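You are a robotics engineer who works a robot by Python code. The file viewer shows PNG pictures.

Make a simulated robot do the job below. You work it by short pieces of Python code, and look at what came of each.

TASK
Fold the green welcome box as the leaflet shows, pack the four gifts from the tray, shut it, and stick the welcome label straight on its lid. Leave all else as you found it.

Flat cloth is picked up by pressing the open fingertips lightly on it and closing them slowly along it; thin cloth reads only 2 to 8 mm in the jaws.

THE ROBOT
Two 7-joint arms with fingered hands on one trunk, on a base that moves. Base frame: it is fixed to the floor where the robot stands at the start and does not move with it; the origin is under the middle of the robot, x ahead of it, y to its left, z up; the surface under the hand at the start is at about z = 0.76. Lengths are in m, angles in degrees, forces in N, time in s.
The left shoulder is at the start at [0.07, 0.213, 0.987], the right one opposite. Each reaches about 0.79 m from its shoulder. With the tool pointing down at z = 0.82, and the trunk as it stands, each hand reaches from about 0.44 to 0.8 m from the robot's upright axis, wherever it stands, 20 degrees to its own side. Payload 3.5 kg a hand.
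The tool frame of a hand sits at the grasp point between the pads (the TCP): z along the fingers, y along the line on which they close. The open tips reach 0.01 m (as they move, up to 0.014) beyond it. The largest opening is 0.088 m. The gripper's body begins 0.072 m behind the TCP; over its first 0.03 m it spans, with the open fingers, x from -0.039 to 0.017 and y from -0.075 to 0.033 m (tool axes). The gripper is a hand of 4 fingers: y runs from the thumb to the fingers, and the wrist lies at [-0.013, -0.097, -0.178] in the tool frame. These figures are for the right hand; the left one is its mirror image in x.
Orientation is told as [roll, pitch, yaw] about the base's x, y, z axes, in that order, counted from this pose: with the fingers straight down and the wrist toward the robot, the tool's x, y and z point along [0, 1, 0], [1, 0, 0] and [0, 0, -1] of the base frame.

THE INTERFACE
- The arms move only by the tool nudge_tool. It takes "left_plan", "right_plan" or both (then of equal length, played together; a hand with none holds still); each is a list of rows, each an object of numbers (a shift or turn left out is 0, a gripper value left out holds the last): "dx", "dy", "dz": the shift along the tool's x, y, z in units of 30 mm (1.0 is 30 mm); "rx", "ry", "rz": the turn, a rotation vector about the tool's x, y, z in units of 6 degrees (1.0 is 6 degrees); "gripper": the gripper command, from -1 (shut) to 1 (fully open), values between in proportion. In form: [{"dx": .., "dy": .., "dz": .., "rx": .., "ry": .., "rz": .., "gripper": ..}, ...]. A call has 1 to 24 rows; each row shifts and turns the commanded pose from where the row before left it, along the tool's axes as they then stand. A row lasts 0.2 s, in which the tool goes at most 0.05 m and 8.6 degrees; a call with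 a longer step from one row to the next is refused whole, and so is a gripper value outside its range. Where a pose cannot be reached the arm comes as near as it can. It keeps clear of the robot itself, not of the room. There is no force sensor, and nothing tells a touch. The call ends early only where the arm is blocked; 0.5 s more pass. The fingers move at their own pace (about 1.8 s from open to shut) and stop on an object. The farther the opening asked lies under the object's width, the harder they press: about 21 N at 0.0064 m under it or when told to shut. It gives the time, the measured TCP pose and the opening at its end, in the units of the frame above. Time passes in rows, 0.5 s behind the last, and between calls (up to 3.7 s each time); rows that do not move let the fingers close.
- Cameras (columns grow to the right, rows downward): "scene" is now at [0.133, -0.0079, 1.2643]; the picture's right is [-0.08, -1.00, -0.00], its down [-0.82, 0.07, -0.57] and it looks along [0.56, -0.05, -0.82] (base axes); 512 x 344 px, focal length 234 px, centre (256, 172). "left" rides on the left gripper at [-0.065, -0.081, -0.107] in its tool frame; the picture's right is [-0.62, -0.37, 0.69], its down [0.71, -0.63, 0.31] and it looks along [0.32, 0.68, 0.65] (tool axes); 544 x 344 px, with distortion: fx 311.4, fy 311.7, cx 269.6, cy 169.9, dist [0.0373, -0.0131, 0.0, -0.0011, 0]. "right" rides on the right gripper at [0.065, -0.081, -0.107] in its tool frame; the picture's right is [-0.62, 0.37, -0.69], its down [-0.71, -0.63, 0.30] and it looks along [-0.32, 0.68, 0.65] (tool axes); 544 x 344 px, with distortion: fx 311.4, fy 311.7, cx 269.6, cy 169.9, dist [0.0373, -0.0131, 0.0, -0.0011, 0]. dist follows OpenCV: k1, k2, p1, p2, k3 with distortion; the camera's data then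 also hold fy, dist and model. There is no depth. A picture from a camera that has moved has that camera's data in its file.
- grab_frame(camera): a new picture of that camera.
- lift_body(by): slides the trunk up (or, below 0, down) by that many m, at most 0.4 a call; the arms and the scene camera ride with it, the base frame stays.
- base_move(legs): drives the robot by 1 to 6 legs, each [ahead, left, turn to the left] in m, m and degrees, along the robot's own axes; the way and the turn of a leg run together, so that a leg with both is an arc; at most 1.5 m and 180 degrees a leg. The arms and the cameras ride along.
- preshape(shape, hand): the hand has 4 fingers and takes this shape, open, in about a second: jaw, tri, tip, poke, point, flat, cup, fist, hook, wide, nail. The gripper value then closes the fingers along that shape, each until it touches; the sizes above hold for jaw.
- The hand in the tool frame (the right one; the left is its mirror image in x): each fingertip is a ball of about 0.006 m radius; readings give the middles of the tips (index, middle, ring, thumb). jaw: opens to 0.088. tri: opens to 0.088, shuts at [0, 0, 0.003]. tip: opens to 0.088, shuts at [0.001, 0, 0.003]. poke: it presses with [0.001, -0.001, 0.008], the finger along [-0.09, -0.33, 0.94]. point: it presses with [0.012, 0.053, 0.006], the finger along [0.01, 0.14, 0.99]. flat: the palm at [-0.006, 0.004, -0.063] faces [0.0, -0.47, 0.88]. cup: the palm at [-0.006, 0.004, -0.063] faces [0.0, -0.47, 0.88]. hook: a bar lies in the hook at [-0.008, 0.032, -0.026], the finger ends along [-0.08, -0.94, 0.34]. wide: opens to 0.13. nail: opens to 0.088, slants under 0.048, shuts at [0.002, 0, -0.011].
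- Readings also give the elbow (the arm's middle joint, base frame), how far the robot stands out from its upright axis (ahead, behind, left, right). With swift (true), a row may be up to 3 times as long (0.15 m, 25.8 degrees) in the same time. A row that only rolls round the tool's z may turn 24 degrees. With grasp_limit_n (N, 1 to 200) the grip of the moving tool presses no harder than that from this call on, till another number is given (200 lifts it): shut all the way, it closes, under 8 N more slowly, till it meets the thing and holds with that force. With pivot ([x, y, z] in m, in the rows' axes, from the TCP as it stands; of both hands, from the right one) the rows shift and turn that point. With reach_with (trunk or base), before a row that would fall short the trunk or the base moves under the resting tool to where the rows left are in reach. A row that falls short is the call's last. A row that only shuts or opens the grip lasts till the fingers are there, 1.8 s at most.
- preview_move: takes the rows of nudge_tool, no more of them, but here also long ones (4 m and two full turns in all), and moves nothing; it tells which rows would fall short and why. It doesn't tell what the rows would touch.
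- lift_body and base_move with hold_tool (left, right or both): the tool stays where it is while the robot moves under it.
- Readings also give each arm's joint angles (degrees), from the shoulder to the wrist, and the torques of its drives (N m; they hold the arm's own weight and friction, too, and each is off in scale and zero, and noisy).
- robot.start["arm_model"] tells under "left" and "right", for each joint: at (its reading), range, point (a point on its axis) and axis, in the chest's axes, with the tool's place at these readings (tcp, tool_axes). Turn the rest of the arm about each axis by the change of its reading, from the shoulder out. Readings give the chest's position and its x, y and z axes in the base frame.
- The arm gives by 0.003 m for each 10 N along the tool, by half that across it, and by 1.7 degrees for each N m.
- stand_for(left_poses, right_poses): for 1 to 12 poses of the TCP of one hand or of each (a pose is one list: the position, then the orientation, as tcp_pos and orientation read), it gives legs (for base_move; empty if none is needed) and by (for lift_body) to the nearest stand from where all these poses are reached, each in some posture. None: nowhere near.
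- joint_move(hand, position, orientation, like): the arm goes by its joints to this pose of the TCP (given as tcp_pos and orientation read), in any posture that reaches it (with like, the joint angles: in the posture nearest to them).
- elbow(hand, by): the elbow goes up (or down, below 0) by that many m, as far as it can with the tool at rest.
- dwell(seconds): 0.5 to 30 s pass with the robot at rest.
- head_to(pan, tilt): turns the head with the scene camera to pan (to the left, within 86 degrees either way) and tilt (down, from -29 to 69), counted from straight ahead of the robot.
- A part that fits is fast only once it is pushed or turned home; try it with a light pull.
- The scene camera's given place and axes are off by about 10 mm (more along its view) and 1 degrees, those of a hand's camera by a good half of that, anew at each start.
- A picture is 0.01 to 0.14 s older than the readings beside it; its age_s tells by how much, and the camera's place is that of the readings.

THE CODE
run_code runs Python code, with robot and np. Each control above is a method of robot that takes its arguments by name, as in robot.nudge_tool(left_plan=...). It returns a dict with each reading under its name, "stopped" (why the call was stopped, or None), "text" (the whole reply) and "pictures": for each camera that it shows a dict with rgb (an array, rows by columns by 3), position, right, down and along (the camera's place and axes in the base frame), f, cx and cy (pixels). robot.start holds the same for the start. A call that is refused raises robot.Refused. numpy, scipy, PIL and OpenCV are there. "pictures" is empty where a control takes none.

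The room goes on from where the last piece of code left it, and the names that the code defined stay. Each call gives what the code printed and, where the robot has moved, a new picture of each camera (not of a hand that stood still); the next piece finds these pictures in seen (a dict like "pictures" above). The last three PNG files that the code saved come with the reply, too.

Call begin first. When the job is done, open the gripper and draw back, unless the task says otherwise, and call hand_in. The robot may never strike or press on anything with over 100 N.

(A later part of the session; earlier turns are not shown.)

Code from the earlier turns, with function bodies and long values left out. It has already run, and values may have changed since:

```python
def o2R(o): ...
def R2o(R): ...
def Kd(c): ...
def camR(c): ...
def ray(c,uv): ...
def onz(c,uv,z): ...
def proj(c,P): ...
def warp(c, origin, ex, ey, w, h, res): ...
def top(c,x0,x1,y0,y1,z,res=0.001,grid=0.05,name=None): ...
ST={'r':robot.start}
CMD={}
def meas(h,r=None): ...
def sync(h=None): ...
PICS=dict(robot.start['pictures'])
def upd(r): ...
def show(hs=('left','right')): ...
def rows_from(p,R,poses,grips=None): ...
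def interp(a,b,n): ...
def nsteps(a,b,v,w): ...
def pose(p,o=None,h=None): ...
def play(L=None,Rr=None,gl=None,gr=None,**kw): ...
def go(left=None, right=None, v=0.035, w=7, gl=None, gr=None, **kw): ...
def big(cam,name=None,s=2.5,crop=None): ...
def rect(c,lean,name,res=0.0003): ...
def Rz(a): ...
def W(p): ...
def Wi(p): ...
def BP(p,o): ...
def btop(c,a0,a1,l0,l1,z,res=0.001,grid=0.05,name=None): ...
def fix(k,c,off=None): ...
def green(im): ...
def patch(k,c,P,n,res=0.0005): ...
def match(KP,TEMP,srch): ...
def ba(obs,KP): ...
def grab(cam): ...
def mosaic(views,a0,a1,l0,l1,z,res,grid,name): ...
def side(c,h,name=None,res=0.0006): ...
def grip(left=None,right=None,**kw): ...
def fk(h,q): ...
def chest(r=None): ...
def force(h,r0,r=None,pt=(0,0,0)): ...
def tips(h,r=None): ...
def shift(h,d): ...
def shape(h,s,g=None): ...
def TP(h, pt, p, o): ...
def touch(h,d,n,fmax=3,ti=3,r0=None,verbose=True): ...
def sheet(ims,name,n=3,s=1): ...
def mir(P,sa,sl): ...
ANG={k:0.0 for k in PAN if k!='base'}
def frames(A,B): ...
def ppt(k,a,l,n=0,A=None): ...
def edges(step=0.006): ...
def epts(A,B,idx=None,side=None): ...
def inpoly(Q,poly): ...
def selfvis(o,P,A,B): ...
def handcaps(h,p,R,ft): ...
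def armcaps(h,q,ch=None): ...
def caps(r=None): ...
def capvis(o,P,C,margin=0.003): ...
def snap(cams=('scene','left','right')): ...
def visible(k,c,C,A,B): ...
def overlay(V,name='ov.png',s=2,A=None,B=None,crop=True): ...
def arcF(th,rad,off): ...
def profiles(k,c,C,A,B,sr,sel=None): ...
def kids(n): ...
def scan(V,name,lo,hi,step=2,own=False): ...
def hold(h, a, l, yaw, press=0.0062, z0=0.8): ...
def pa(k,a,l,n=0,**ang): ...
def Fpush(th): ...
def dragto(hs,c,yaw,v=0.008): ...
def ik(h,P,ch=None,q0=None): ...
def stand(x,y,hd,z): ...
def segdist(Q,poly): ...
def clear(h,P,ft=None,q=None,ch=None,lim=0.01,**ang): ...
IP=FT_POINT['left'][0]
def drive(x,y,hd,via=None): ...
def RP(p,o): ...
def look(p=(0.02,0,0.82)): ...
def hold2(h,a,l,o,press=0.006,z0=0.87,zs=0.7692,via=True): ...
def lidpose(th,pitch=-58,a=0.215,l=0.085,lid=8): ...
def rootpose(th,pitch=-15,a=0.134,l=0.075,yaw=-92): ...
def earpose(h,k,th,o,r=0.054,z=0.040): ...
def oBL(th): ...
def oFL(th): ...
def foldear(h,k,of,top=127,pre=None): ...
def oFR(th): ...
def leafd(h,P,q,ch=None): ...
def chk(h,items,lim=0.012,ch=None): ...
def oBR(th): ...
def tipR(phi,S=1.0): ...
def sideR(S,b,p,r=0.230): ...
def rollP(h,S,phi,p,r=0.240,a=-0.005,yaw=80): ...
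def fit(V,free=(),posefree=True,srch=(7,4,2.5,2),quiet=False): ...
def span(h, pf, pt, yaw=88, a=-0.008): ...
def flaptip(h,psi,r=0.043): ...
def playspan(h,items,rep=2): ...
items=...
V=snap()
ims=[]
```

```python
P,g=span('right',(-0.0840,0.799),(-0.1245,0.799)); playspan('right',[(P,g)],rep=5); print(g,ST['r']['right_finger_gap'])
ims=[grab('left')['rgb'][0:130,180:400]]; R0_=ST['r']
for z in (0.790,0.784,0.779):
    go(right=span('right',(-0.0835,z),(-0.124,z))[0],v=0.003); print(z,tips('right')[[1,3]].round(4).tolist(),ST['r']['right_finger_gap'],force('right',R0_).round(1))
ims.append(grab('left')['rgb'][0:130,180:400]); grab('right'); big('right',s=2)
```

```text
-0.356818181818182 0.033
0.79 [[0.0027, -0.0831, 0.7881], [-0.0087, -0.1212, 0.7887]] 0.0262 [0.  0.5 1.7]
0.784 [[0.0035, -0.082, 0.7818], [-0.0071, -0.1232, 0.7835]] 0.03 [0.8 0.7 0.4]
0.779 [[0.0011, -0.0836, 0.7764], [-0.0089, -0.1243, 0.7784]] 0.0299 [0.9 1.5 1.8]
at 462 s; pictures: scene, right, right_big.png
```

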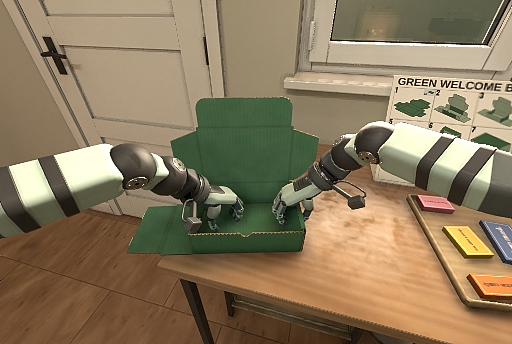

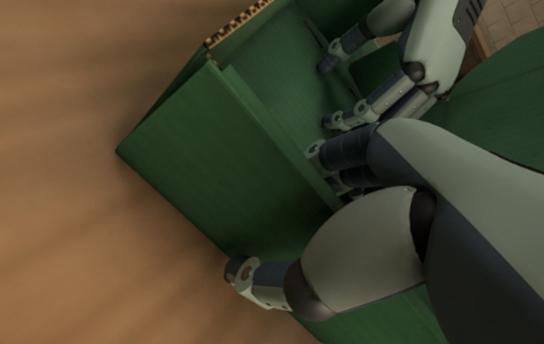

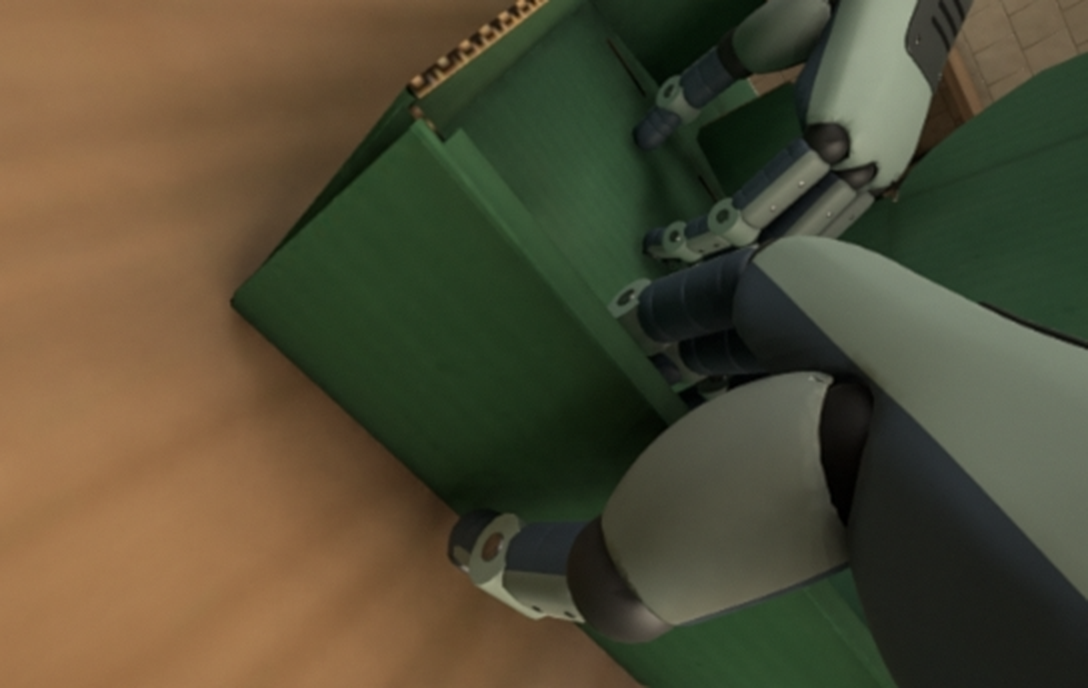

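```python
ims=[]
for lc,g in [(-0.107,-0.6),(-0.110,-1),(-0.1126,None),(-0.114,None)]:
    P=span('right',(lc+0.02,0.7805),(lc-0.02,0.7805))[0]
    play(None,interp(CMD['right'],P,4),None,[g,None,None,None])
    print(lc,Wi(meas('right')[0]),tips('right')[[1,3]].round(4).tolist(),ST['r']['right_finger_gap'],force('right',R0_).round(1)); ims.append(grab('left')['rgb'][0:130,180:400])
sheet(ims,'a.png',2,3)
V=snap(); fit(V,['SR','IR','TR','F','B'])
```

```text
-0.107 [-0.0083 -0.1063  0.7813] [[0.0016, -0.0896, 0.779], [-0.0084, -0.12, 0.7795]] 0.0211 [ 0.7  2.2 -2.1]
-0.11 [-0.0076 -0.1106  0.7798] [[0.0022, -0.0996, 0.7779], [-0.008, -0.1183, 0.7787]] 0.0135 [ 0.3 -2.4 -3.5]
-0.1126 [-0.0073 -0.1112  0.781 ] [[0.0006, -0.1005, 0.779], [-0.0084, -0.1183, 0.7798]] 0.0117 [ 0.8 -0.4 -3.6]
-0.114 [-0.0072 -0.1114  0.7802] [[0.0019, -0.1009, 0.7783], [-0.0083, -0.1185, 0.779]] 0.0092 [ 0.8  1.2 -3.1]
moved a,l mm [-1.4  1.9] dyaw -0.9 box [0.5158 0.3355] 5.0 {'SR': 91.3, 'IR': 88.3, 'TR': 85.5, 'F': 86.7, 'B': 84.6} n 552 med 0.24
at 468 s; pictures: scene, right, a.png
```

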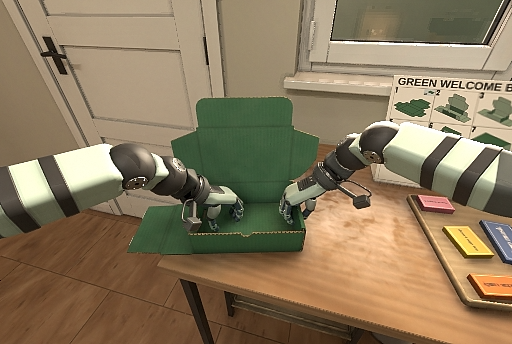

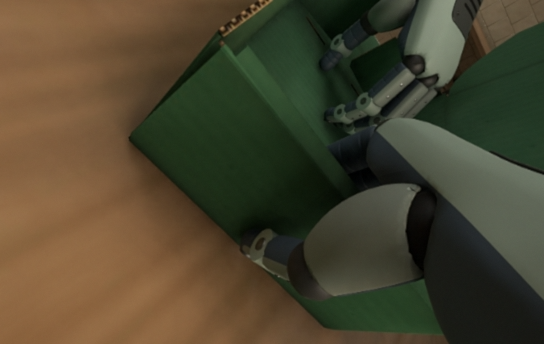

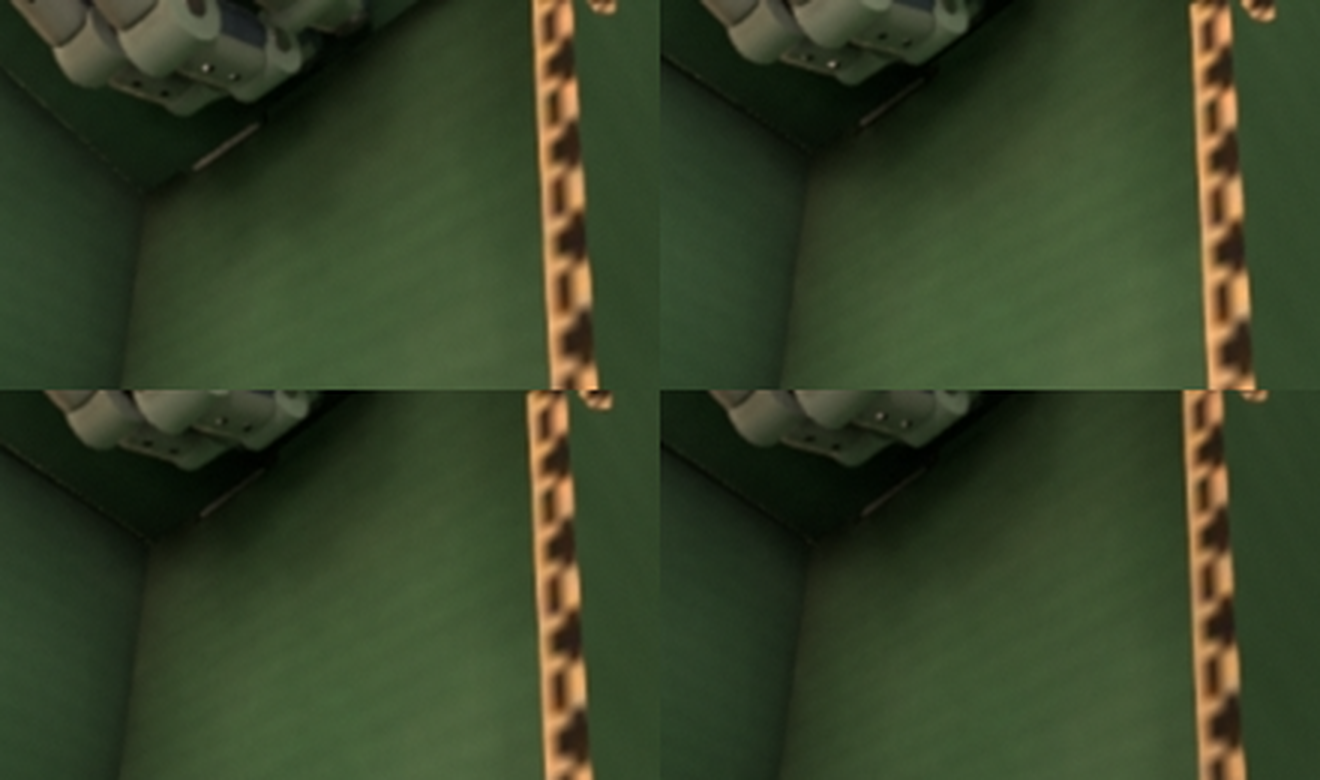

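```python
ims=[]
for dz in (-0.002,-0.002,-0.002):
    go(right=shift('right',[0,0.0005,dz]),v=0.002); print(Wi(meas('right')[0]),tips('right')[[1,3]].round(4).tolist(),ST['r']['right_finger_gap'],force('right',R0_).round(1)); ims.append(grab('left')['rgb'][0:130,180:400])
sheet([np.clip(i*2.0,0,255).astype('u1') for i in ims],'a.png',3,2.4)
go(left=shift('left',[0,0,0.10]),v=0.02)
go(left=BP([0.0,0.03,0.86],[0,12,-75]))
V=snap(); fit(V,['SR','IR','TR','F','B'])
def bright(cam,name,s=2.5,gain=2.0,crop=None):
    c=PICS[cam] if isinstance(cam,str) else cam
    big({'rgb':(np.clip(c['rgb']/255.*gain,0,1)**0.8*255).astype('u1')},name,s,crop)
bright('left','b.png')
```

```text
[-0.004  -0.1135  0.7798] [[0.0049, -0.1029, 0.7779], [-0.005, -0.1206, 0.7786]] 0.0088 [-0.3  0.2 -1. ]
[-0.0039 -0.1141  0.7806] [[0.0051, -0.1035, 0.7787], [-0.0049, -0.1212, 0.7794]] 0.0088 [-0.5 -0.8  3.4]
[-0.0039 -0.1139  0.7802] [[0.005, -0.1033, 0.7784], [-0.0049, -0.121, 0.779]] 0.0091 [-0.7 -1.7  7.5]
moved a,l mm [ 1.  -0.4] dyaw 0.5 box [0.5169 0.3352] 5.5 {'SR': 90.8, 'IR': 91.4, 'TR': 89.2, 'F': 86.2, 'B': 85.1} n 870 med 0.17
at 473 s; pictures: scene, left, a.png, b.png
```

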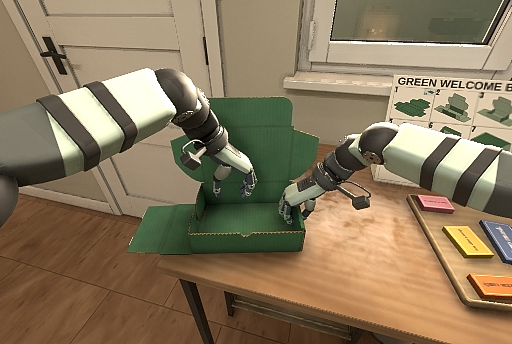

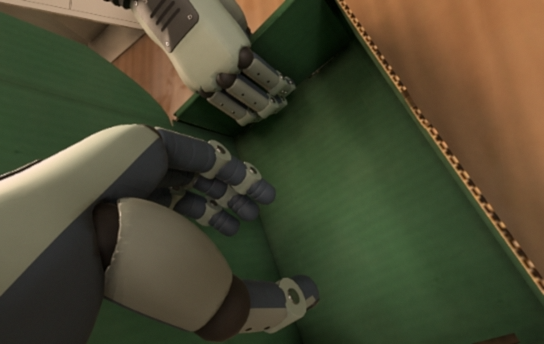

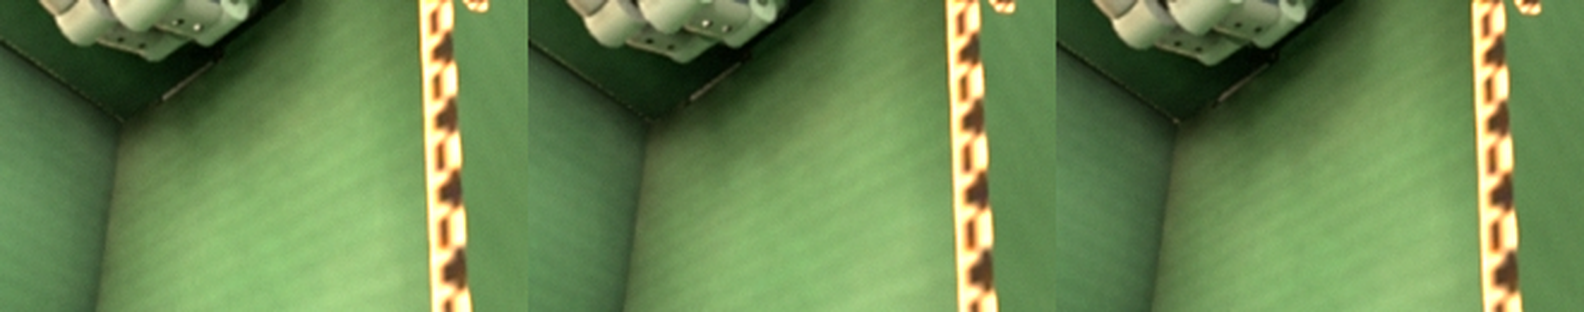

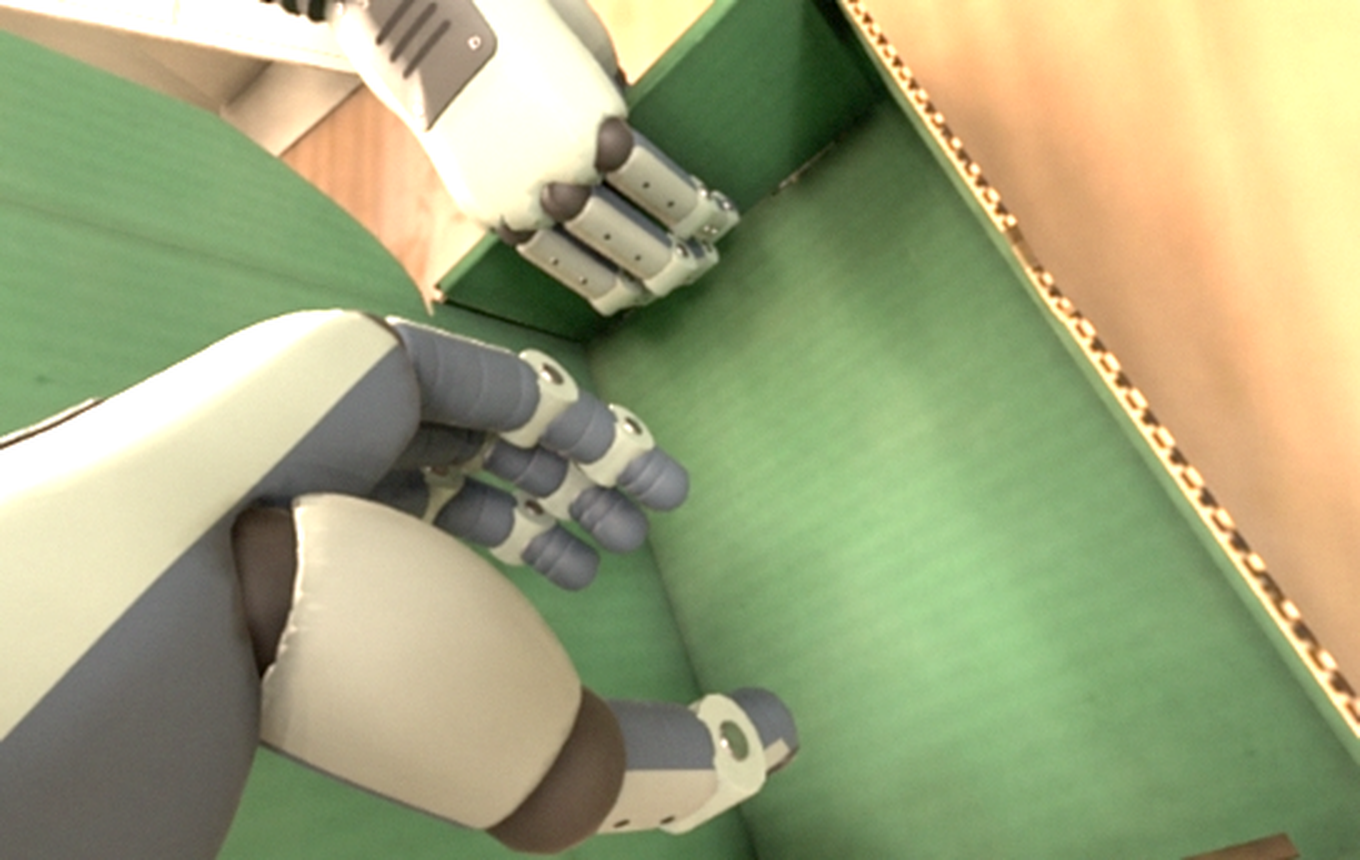

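```python
go(right=shift('right',[0,0,0.004]),v=0.002)
for g in (-0.7,-0.5,-0.3): grip(right=g); print(ST['r']['right_finger_gap'])
V=snap(); fit(V,['SR','IR','TR','F','B'])
go(right=shift('right',[0,0,0.09]),v=0.015)
go(right=BP([-0.03,-0.2,0.92],[0,0,60]),left=BP([0.0,-0.005,0.83],[0,8,-80]))
V=snap(); fit(V,['SR','IR','TR','F','B']); bright('left','b.png',gain=1.6); overlay(V,s=1.2)
```

```text
0.0127
0.0234
0.0314
moved a,l mm [ 0.3 -0.5] dyaw -0.5 box [0.5172 0.3347] 5.0 {'SR': 91.1, 'IR': 90.1, 'TR': 86.0, 'F': 86.5, 'B': 84.7} n 885 med 0.19
moved a,l mm [0.2 0.2] dyaw 0.1 box [0.5174 0.3349] 5.1 {'SR': 91.1, 'IR': 93.2, 'TR': 87.6, 'F': 86.8, 'B': 85.4} n 933 med 0.21
at 480 s; pictures: scene, right, left, b.png, ov.png
```

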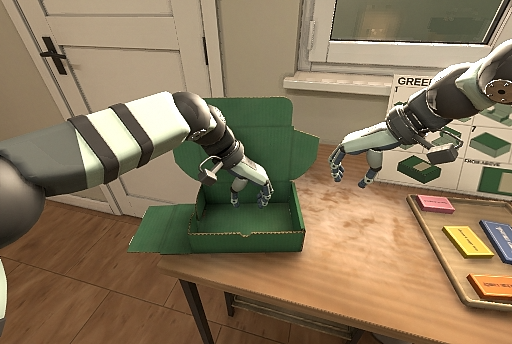

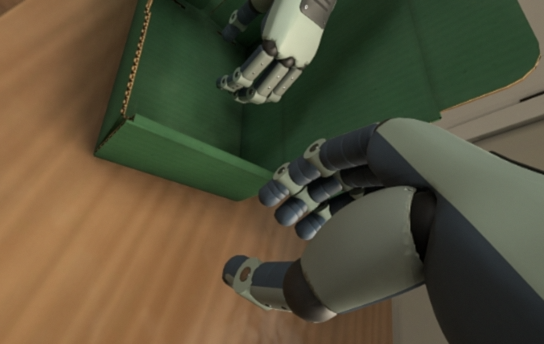

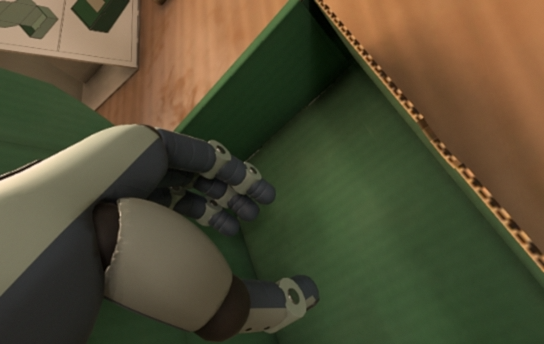

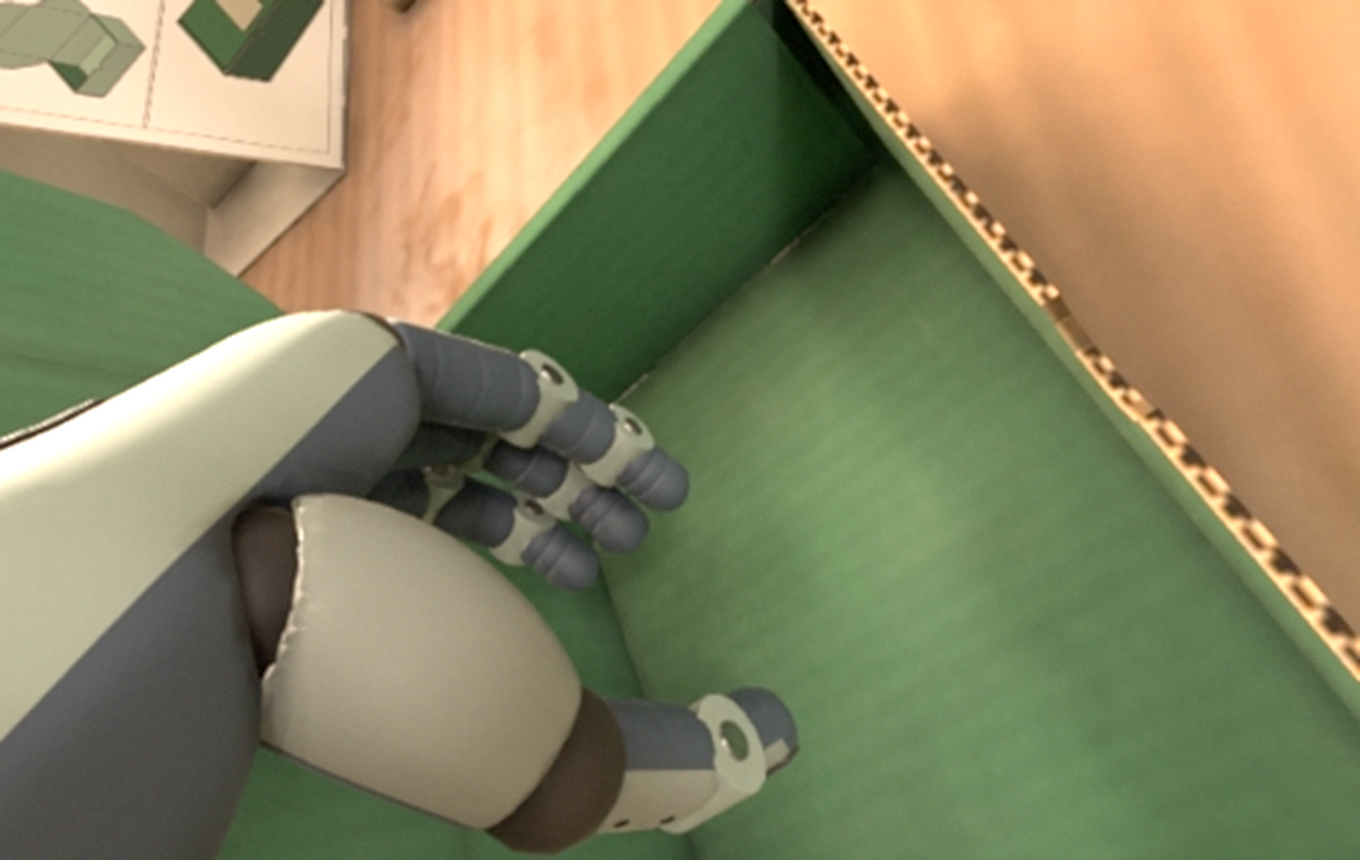

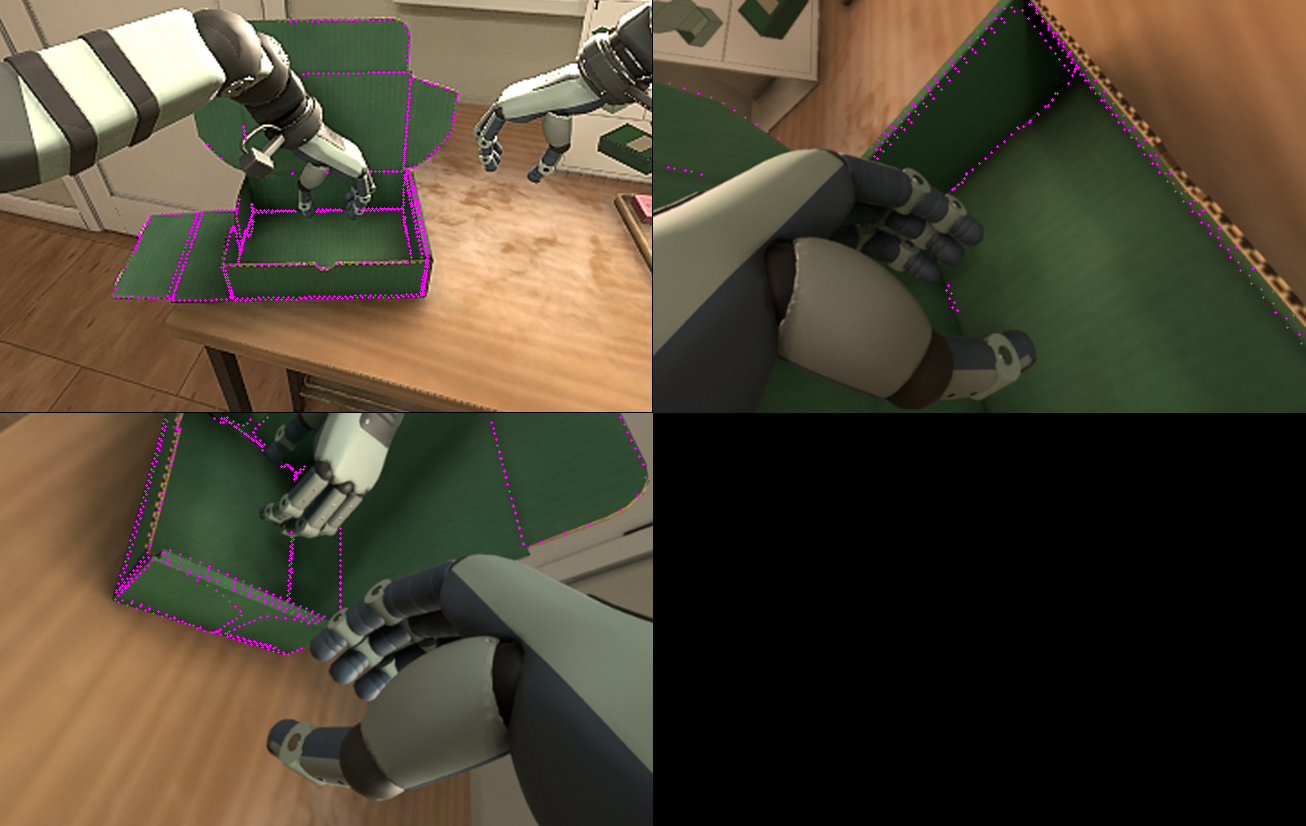

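```python
ANG.update(SR=90.5,TR=89.5,IR=90,eFR=90,eBR=90)
go(left=[shift('left',[0,0,0.06]),BP([-0.03,0.2,0.92],[0,0,-60])])
shape('left','point'); grip(right=-0.05)
RH0=hold2('right',-0.002,-0.048,[0,-1,55],press=0.008,z0=0.90)
seqL=[(0,0,-45),(10,4,-45),(22,8,-42),(34,12,-36),(46,16,-32),(60,20,-26),(75,20,-20),(88,22,-14),(90,45,-8),(90,70,0),(90,82,5),(90,95,10)]
chk('left',[rollP('left',*s) for s in seqL[::2]])
V=snap(); fit(V,['SL','F','B','eFL','eBL']); overlay(V,s=1.0)
```

```text
hold [-0.3 -0.4 14.9] [[0.0097, -0.0216, 0.7689], [0.022, -0.0292, 0.7688], [0.0326, -0.0375, 0.7715], [-0.0179, -0.0695, 0.7693]]
{'SL': 0, 'TL': 0.0, 'IL': 0.0} [  80.   55.   86.   53.   21.  -80. -124.] 0.0 {'IL': ('i2', -5)} leaf 628
{'SL': 22, 'TL': 4.0, 'IL': 4.0} [  91.   58.   83.   60.   27.  -76. -122.] 0.0 {'IL': ('i2', 2)} leaf 620
{'SL': 46, 'TL': 8.0, 'IL': 8.0} [ 107.   56.   75.   67.   39.  -68. -120.] 0.0 {'IL': ('i2', 1)} leaf 587
{'SL': 75, 'TL': 10.0, 'IL': 10.0} [ 118.   48.   72.   72.   47.  -59. -115.] 0.0 {'IL': ('i2', 0)} leaf 531
{'SL': 90, 'TL': 22.5, 'IL': 22.5} [ 123.   37.   69.   72.   53.  -53. -111.] 0.0 {'IL': ('i2', -1)} leaf 481
{'SL': 90, 'TL': 41.0, 'IL': 41.0} [ 127.   25.   62.   68.   58.  -53. -111.] 0.0 {'IL': ('i2', -2)} leaf 463
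moved a,l mm [-0.6  0. ] dyaw -0.0 box [0.5168 0.3349] 5.0 {'SL': -0.3, 'F': 85.7, 'B': 84.7, 'eFL': 84.1, 'eBL': 85.5} n 769 med 0.19
at 491 s; pictures: scene, right, left, ov.png
```

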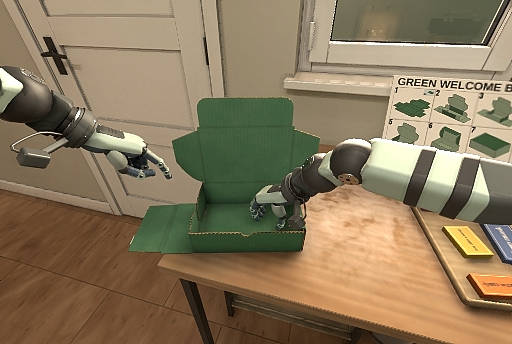

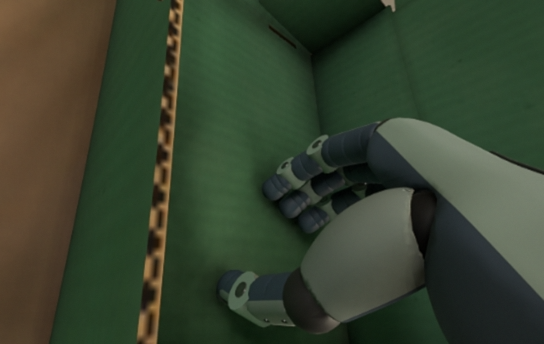

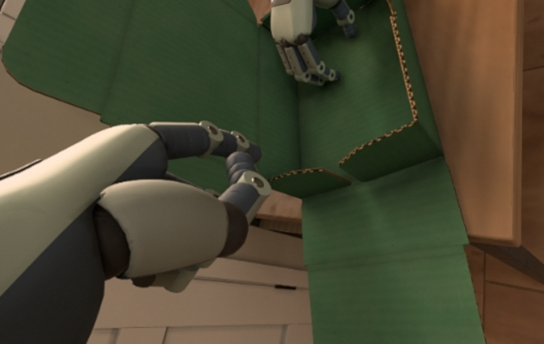

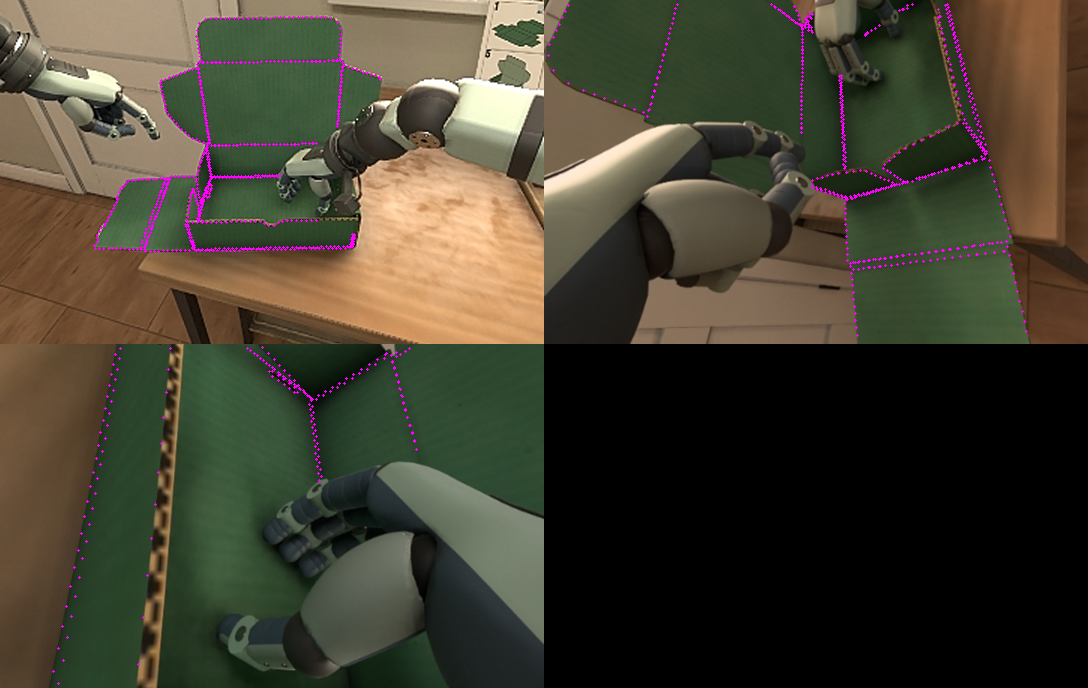

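```python
ANG['SL']=0
o=[0,-42,-75]
go(left=[TP('left',IP,[-0.005,0.285,0.85],[0,-25,-70]),TP('left',IP,[-0.005,0.285,0.742],o),TP('left',IP,[-0.005,0.238,0.742],o)],v=0.02,w=5)
show(['left'])
go(left=[rollP('left',*s,r=0.236)[0] for s in seqL[:5]],v=0.008,w=3)
ANG.update(SL=46,TL=8,IL=8)
V=snap(); fit(V,['SL','IL','TL']); overlay(V,'a.png',s=1.0)
go(left=[rollP('left',*s,r=0.238)[0] for s in seqL[5:9]],v=0.007,w=3)
ANG.update(SL=90,TL=22,IL=22)
V=snap(); fit(V,['SL','IL','TL','F','B']); overlay(V,s=1.2)
```

```text
left p [0.4873 0.6147 0.7065] o [-0.2, -41.9, -69.7] gap 0.0 err [-0.0014  0.0026  0.0012] rerr [0.  0.2 0.1] q [80.8, 61.7, 80.3, 64.7, 5.8, -70.4, -111.4]
moved a,l mm [ 0.1 -0.6] dyaw -0.3 box [0.5169 0.3343] 4.8 {'SL': 43.6, 'IL': 9.2, 'TL': 8.4} n 703 med 0.19
moved a,l mm [-0.2  0.9] dyaw -0.2 box [0.5167 0.3352] 4.6 {'SL': 91.7, 'IL': 19.1, 'TL': 20.3, 'F': 86.0, 'B': 84.5} n 617 med 0.22
at 504 s; pictures: scene, left, a.png, ov.png
```

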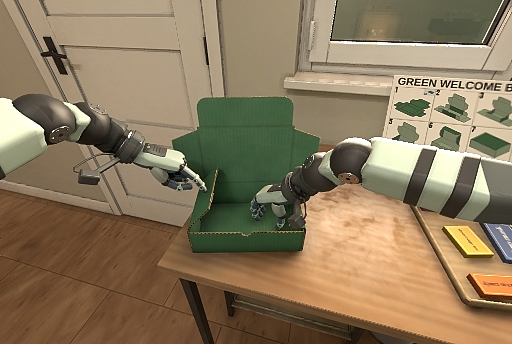

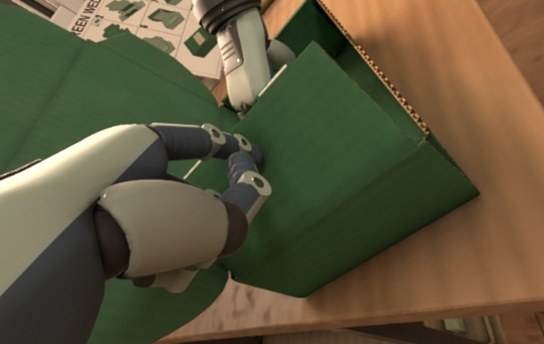

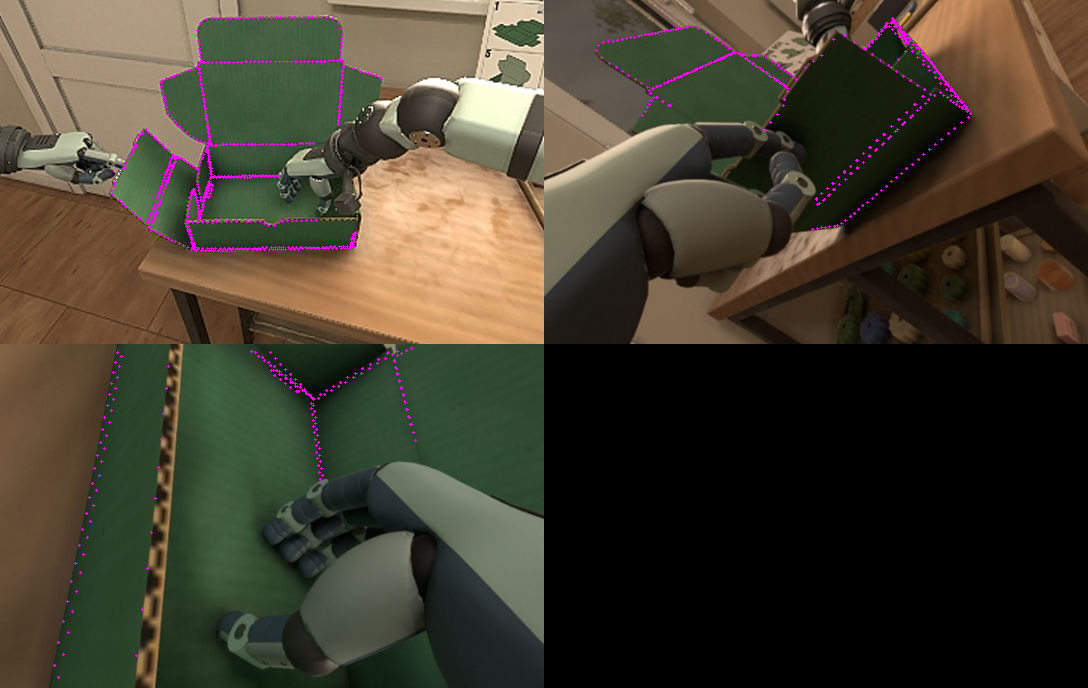

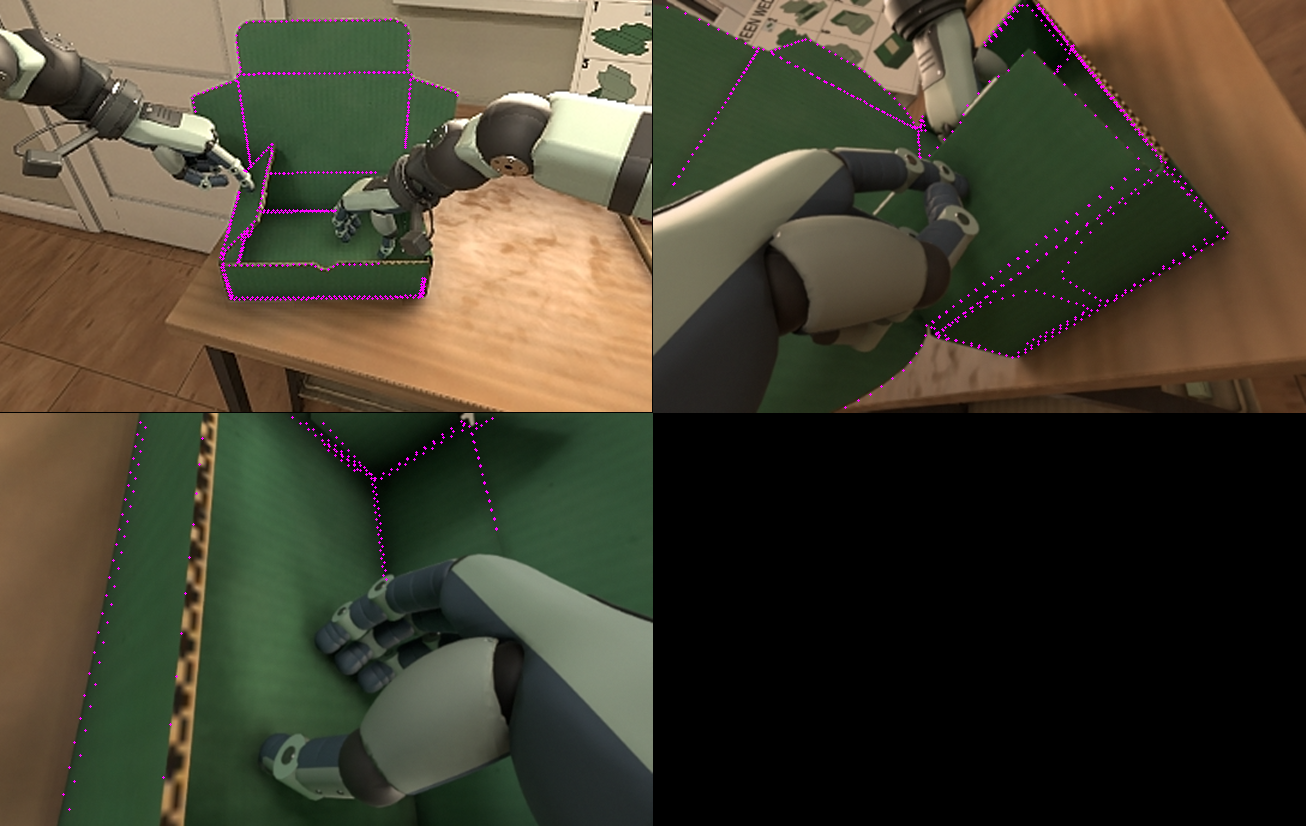

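```python
ANG.update(eFL=90,eBL=90)
go(left=[rollP('left',*s)[0] for s in seqL[9:]],v=0.006,w=3)
ANG.update(SL=90,TL=47,IL=47)
V=snap(); fit(V,['SL','IL','TL','F','B'])
shape('left','jaw'); upd(robot.dwell(seconds=1))
V=snap(); fit(V,['SL','IL','TL','F','B']); overlay(V,'a.png',s=1.0); print(tips('left'))
assert abs(ANG['SL']-90)<6 and 75<ANG['TL']+ANG['IL']<120 and tips('left')[3][1]>0.14
f0=flaptip('left',4)
items=[span('left',f0,pt,y) for pt,y in [((0.158,0.846),82),((0.150,0.838),84),((0.142,0.831),86),((0.134,0.826),87),((0.127,0.823),88)]]
items+=[span('left',flaptip('left',20),(0.124,0.819)),span('left',flaptip('left',38),(0.1245,0.812))]
playspan('left',items)
ANG.update(SL=90,TL=63,IL=63)
V=snap(); fit(V,['SL','IL','TL','F','B']); overlay(V,s=1.2); print(tips('left'),ST['r']['left_finger_gap'])
```

```text
moved a,l mm [ 2.4 -0.2] dyaw 0.5 box [0.5191 0.3352] 5.1 {'SL': 87.7, 'IL': 45.4, 'TL': 47.4, 'F': 83.7, 'B': 85.2} n 533 med 0.19
moved a,l mm [-0.1 -0.2] dyaw -0.1 box [0.519 0.335] 5.0 {'SL': 88.9, 'IL': 47.8, 'TL': 49.6, 'F': 83.8, 'B': 85.0} n 526 med 0.18
[[-0.0006  0.0691  0.8381]
 [ 0.0125  0.0681  0.8373]
 [ 0.026   0.073   0.8396]
 [-0.012   0.168   0.8563]]
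moved a,l mm [-1.3  0.3] dyaw -0.2 box [0.5177 0.3351] 4.7 {'SL': 91.4, 'IL': 61.1, 'TL': 63.1, 'F': 86.0, 'B': 84.7} n 553 med 0.21
[[-0.0115  0.0727  0.8163]
 [ 0.0024  0.0734  0.8177]
 [ 0.0164  0.0726  0.8201]
 [-0.0088  0.1256  0.8161]] 0.0396
at 512 s; pictures: scene, left, a.png, ov.png
```

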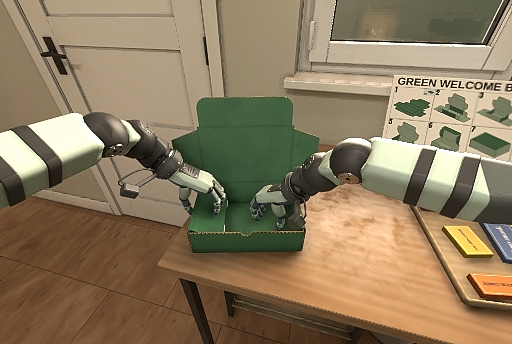

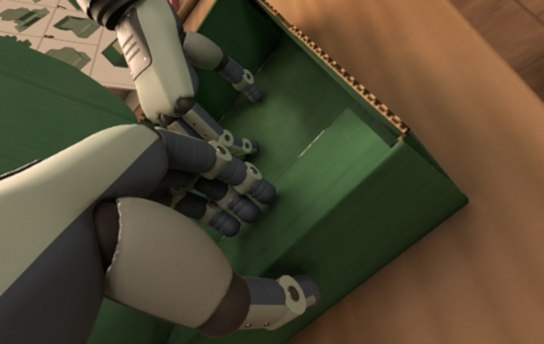

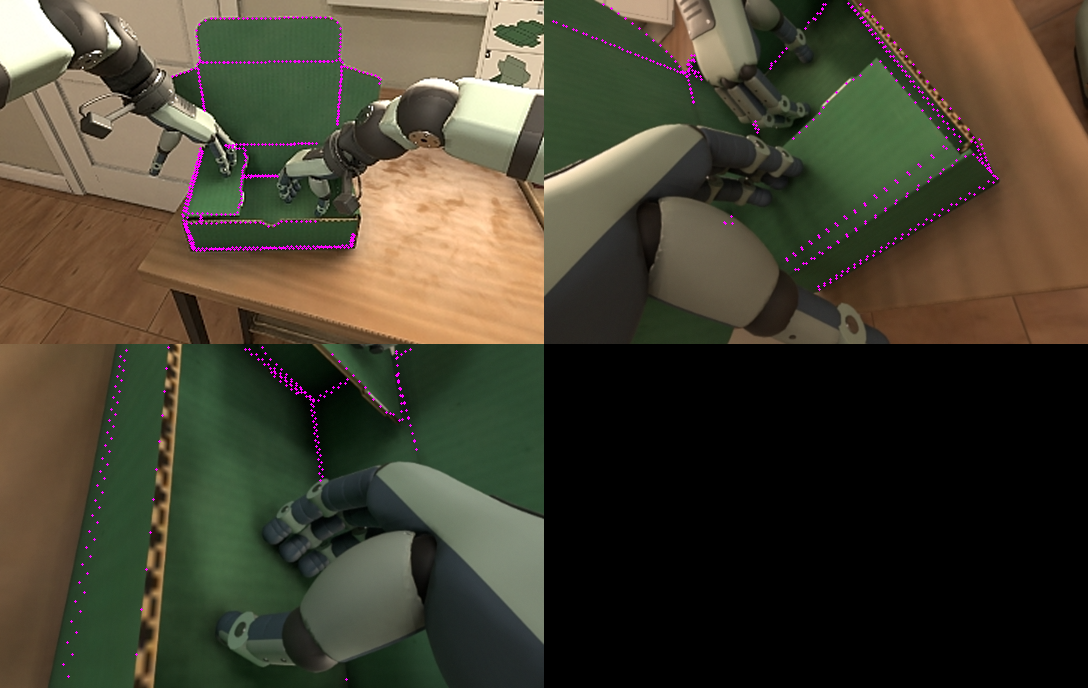

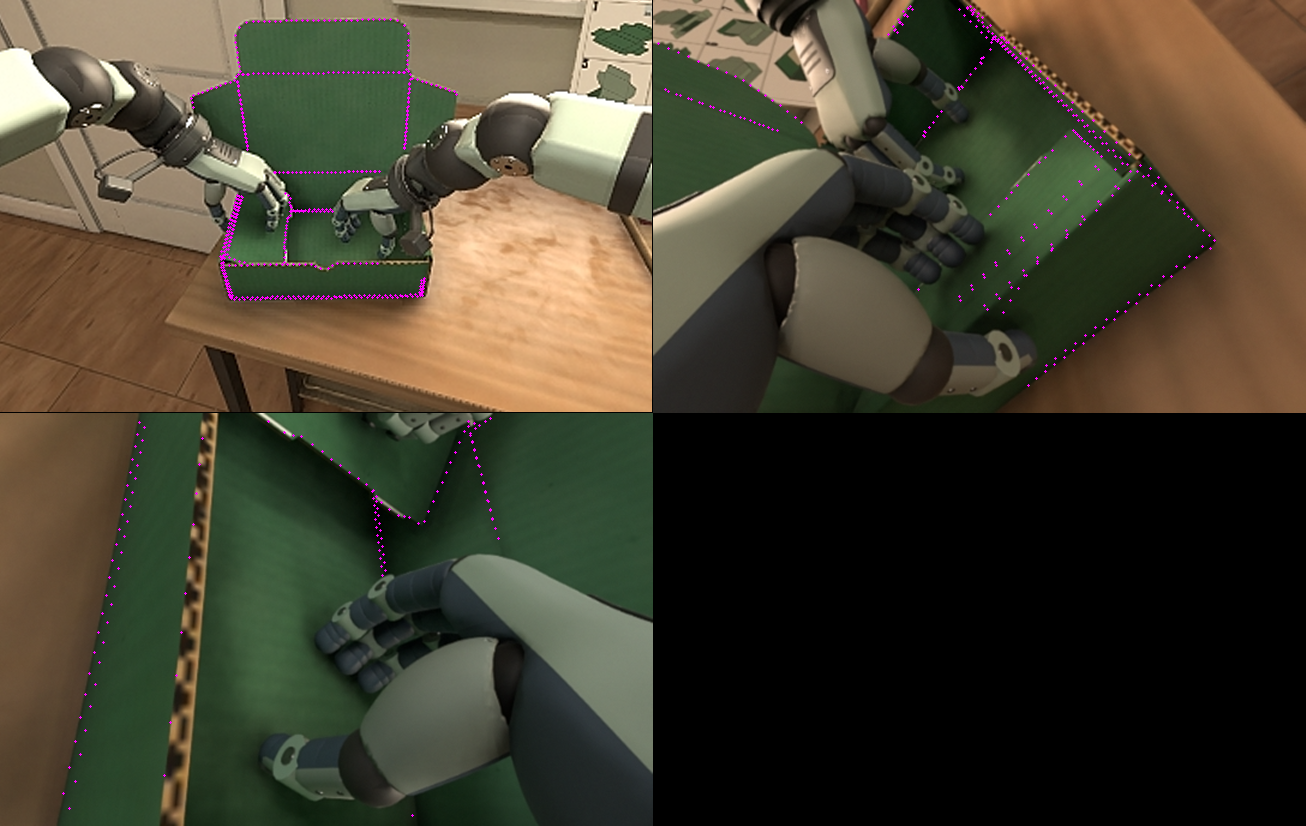

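```python
L0=ST['r']
for pf,pt in [((0.0755,0.805),(0.1245,0.805)),((0.0795,0.796),(0.1245,0.796)),((0.0835,0.788),(0.1245,0.788))]:
    it=span('left',pf,pt); playspan('left',[it],rep=4); print(round(it[1],2),tips('left')[[1,3]].round(4).tolist(),ST['r']['left_finger_gap'],force('left',L0).round(1))
for z in (0.783,0.779):
    go(left=span('left',(0.0835,z),(0.1245,z))[0],v=0.003); print(z,tips('left')[[1,3]].round(4).tolist(),ST['r']['left_finger_gap'],force('left',L0).round(1))
ANG.update(SL=90,TL=80,IL=80)
V=snap(); fit(V,['SL','IL','TL','F','B']); overlay(V,s=1.2)
```

```text
-0.16 [[0.0022, 0.0781, 0.8073], [-0.0089, 0.1252, 0.8072]] 0.0352 [1.3 2.3 2. ]
-0.25 [[0.003, 0.0803, 0.7986], [-0.0087, 0.1249, 0.8001]] 0.0322 [0.2 1.1 1.8]
-0.35 [[0.0017, 0.0888, 0.791], [-0.0099, 0.1251, 0.7907]] 0.0242 [-0.4  2.   1.2]
0.783 [[0.0033, 0.0875, 0.7852], [-0.008, 0.1262, 0.7849]] 0.0265 [0.4 0.8 0.6]
0.779 [[0.0029, 0.0878, 0.7808], [-0.0088, 0.1257, 0.7809]] 0.0253 [-0.2  0.2  0.2]
moved a,l mm [-0.7 -0.7] dyaw 0.2 box [0.517  0.3343] 4.9 {'SL': 90.5, 'IL': 82.6, 'TL': 80.2, 'F': 86.3, 'B': 85.0} n 499 med 0.15
at 518 s; pictures: scene, left, ov.png
```

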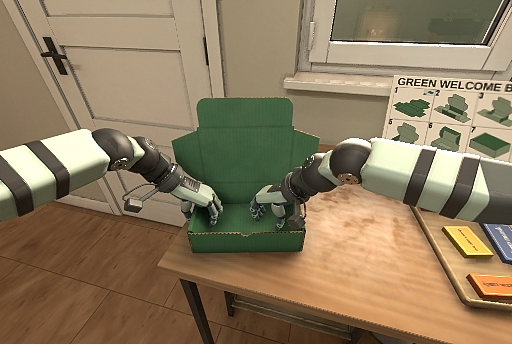

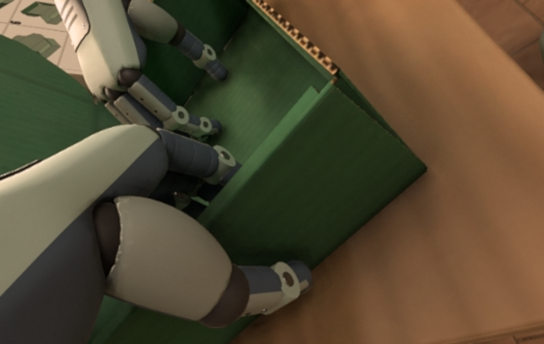

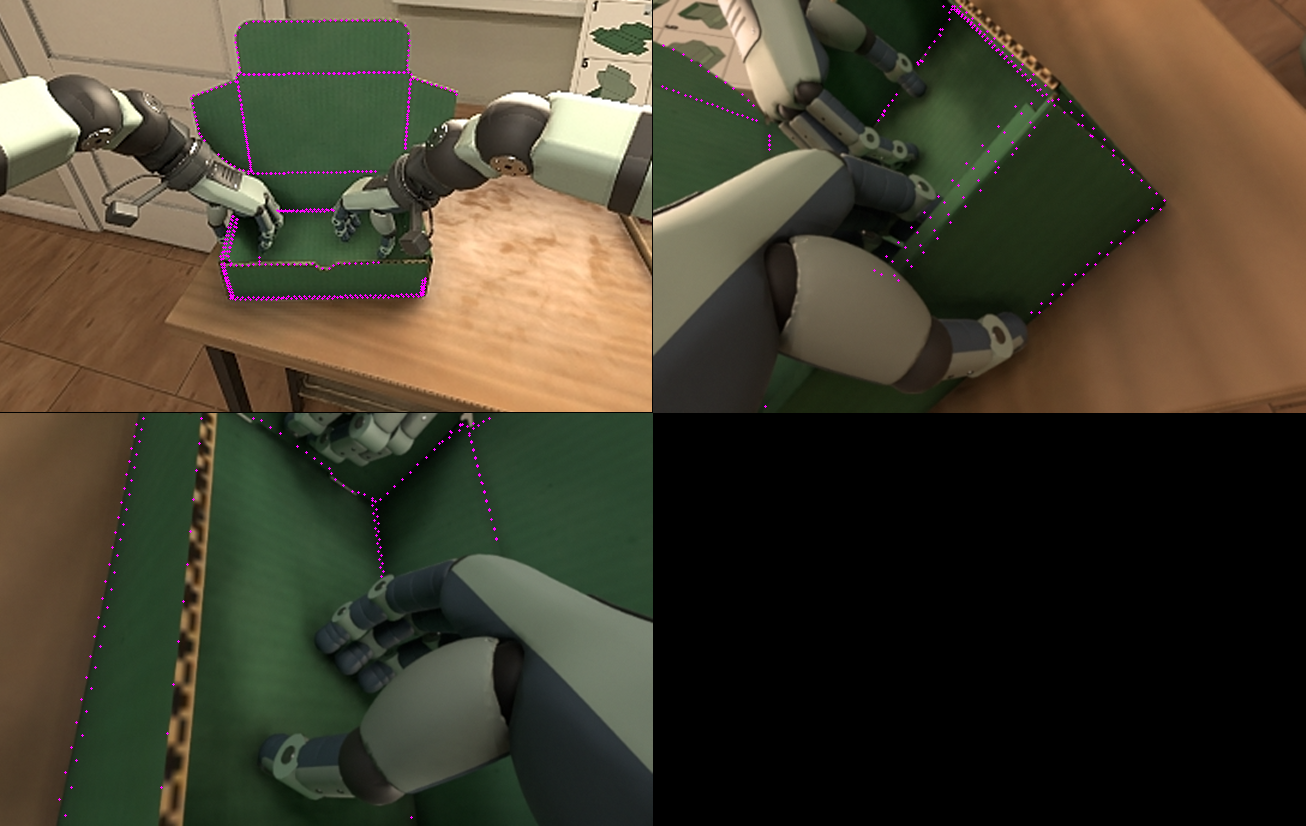

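```python
go(left=span('left',(0.0835,0.7765),(0.1245,0.7765))[0],v=0.003)
ims=[]
for lc,g in [(0.106,-0.6),(0.109,-1),(0.1115,None),(0.1125,None)]:
    P=span('left',(lc-0.02,0.7785),(lc+0.02,0.7785))[0]
    play(interp(CMD['left'],P,4),None,[g,None,None,None])
    print(lc,Wi(meas('left')[0]),tips('left')[[1,3]].round(4).tolist(),ST['r']['left_finger_gap'],force('left',L0).round(1)); ims.append(grab('right')['rgb'][0:130,200:420])
if ST['r']['left_finger_gap']<0.012:
  for dz in (-0.002,-0.002):
    go(left=shift('left',[0,0,dz]),v=0.002); print(ST['r']['left_finger_gap'],force('left',L0).round(1)); ims.append(grab('right')['rgb'][0:130,200:420])
sheet([np.clip(i*1.8,0,255).astype('u1') for i in ims],'a.png',3,2.4)
```

```text
0.106 [-0.0074  0.1071  0.7804] [[0.0023, 0.0902, 0.7773], [-0.0081, 0.1246, 0.7785]] 0.0218 [ 0.6 -2.  -6.1]
0.109 [-0.0086  0.1105  0.7819] [[0.0008, 0.0964, 0.7798], [-0.0088, 0.1224, 0.7803]] 0.0173 [ 1.6  0.  -6.3]
0.1115 [-0.0089  0.1143  0.781 ] [[0.0009, 0.1048, 0.7784], [-0.0098, 0.1226, 0.7796]] 0.0109 [ 0.7  2.4 -7.2]
0.1125 [-0.0093  0.1144  0.7815] [[0.0006, 0.1059, 0.7791], [-0.0096, 0.1225, 0.7797]] 0.0069 [ 1.7  2.2 -7.2]
0.0069 [ 0.4  3.4 -5.2]
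0.0069 [ 0.7  3.6 -0.5]
at 526 s; pictures: scene, left, a.png
```

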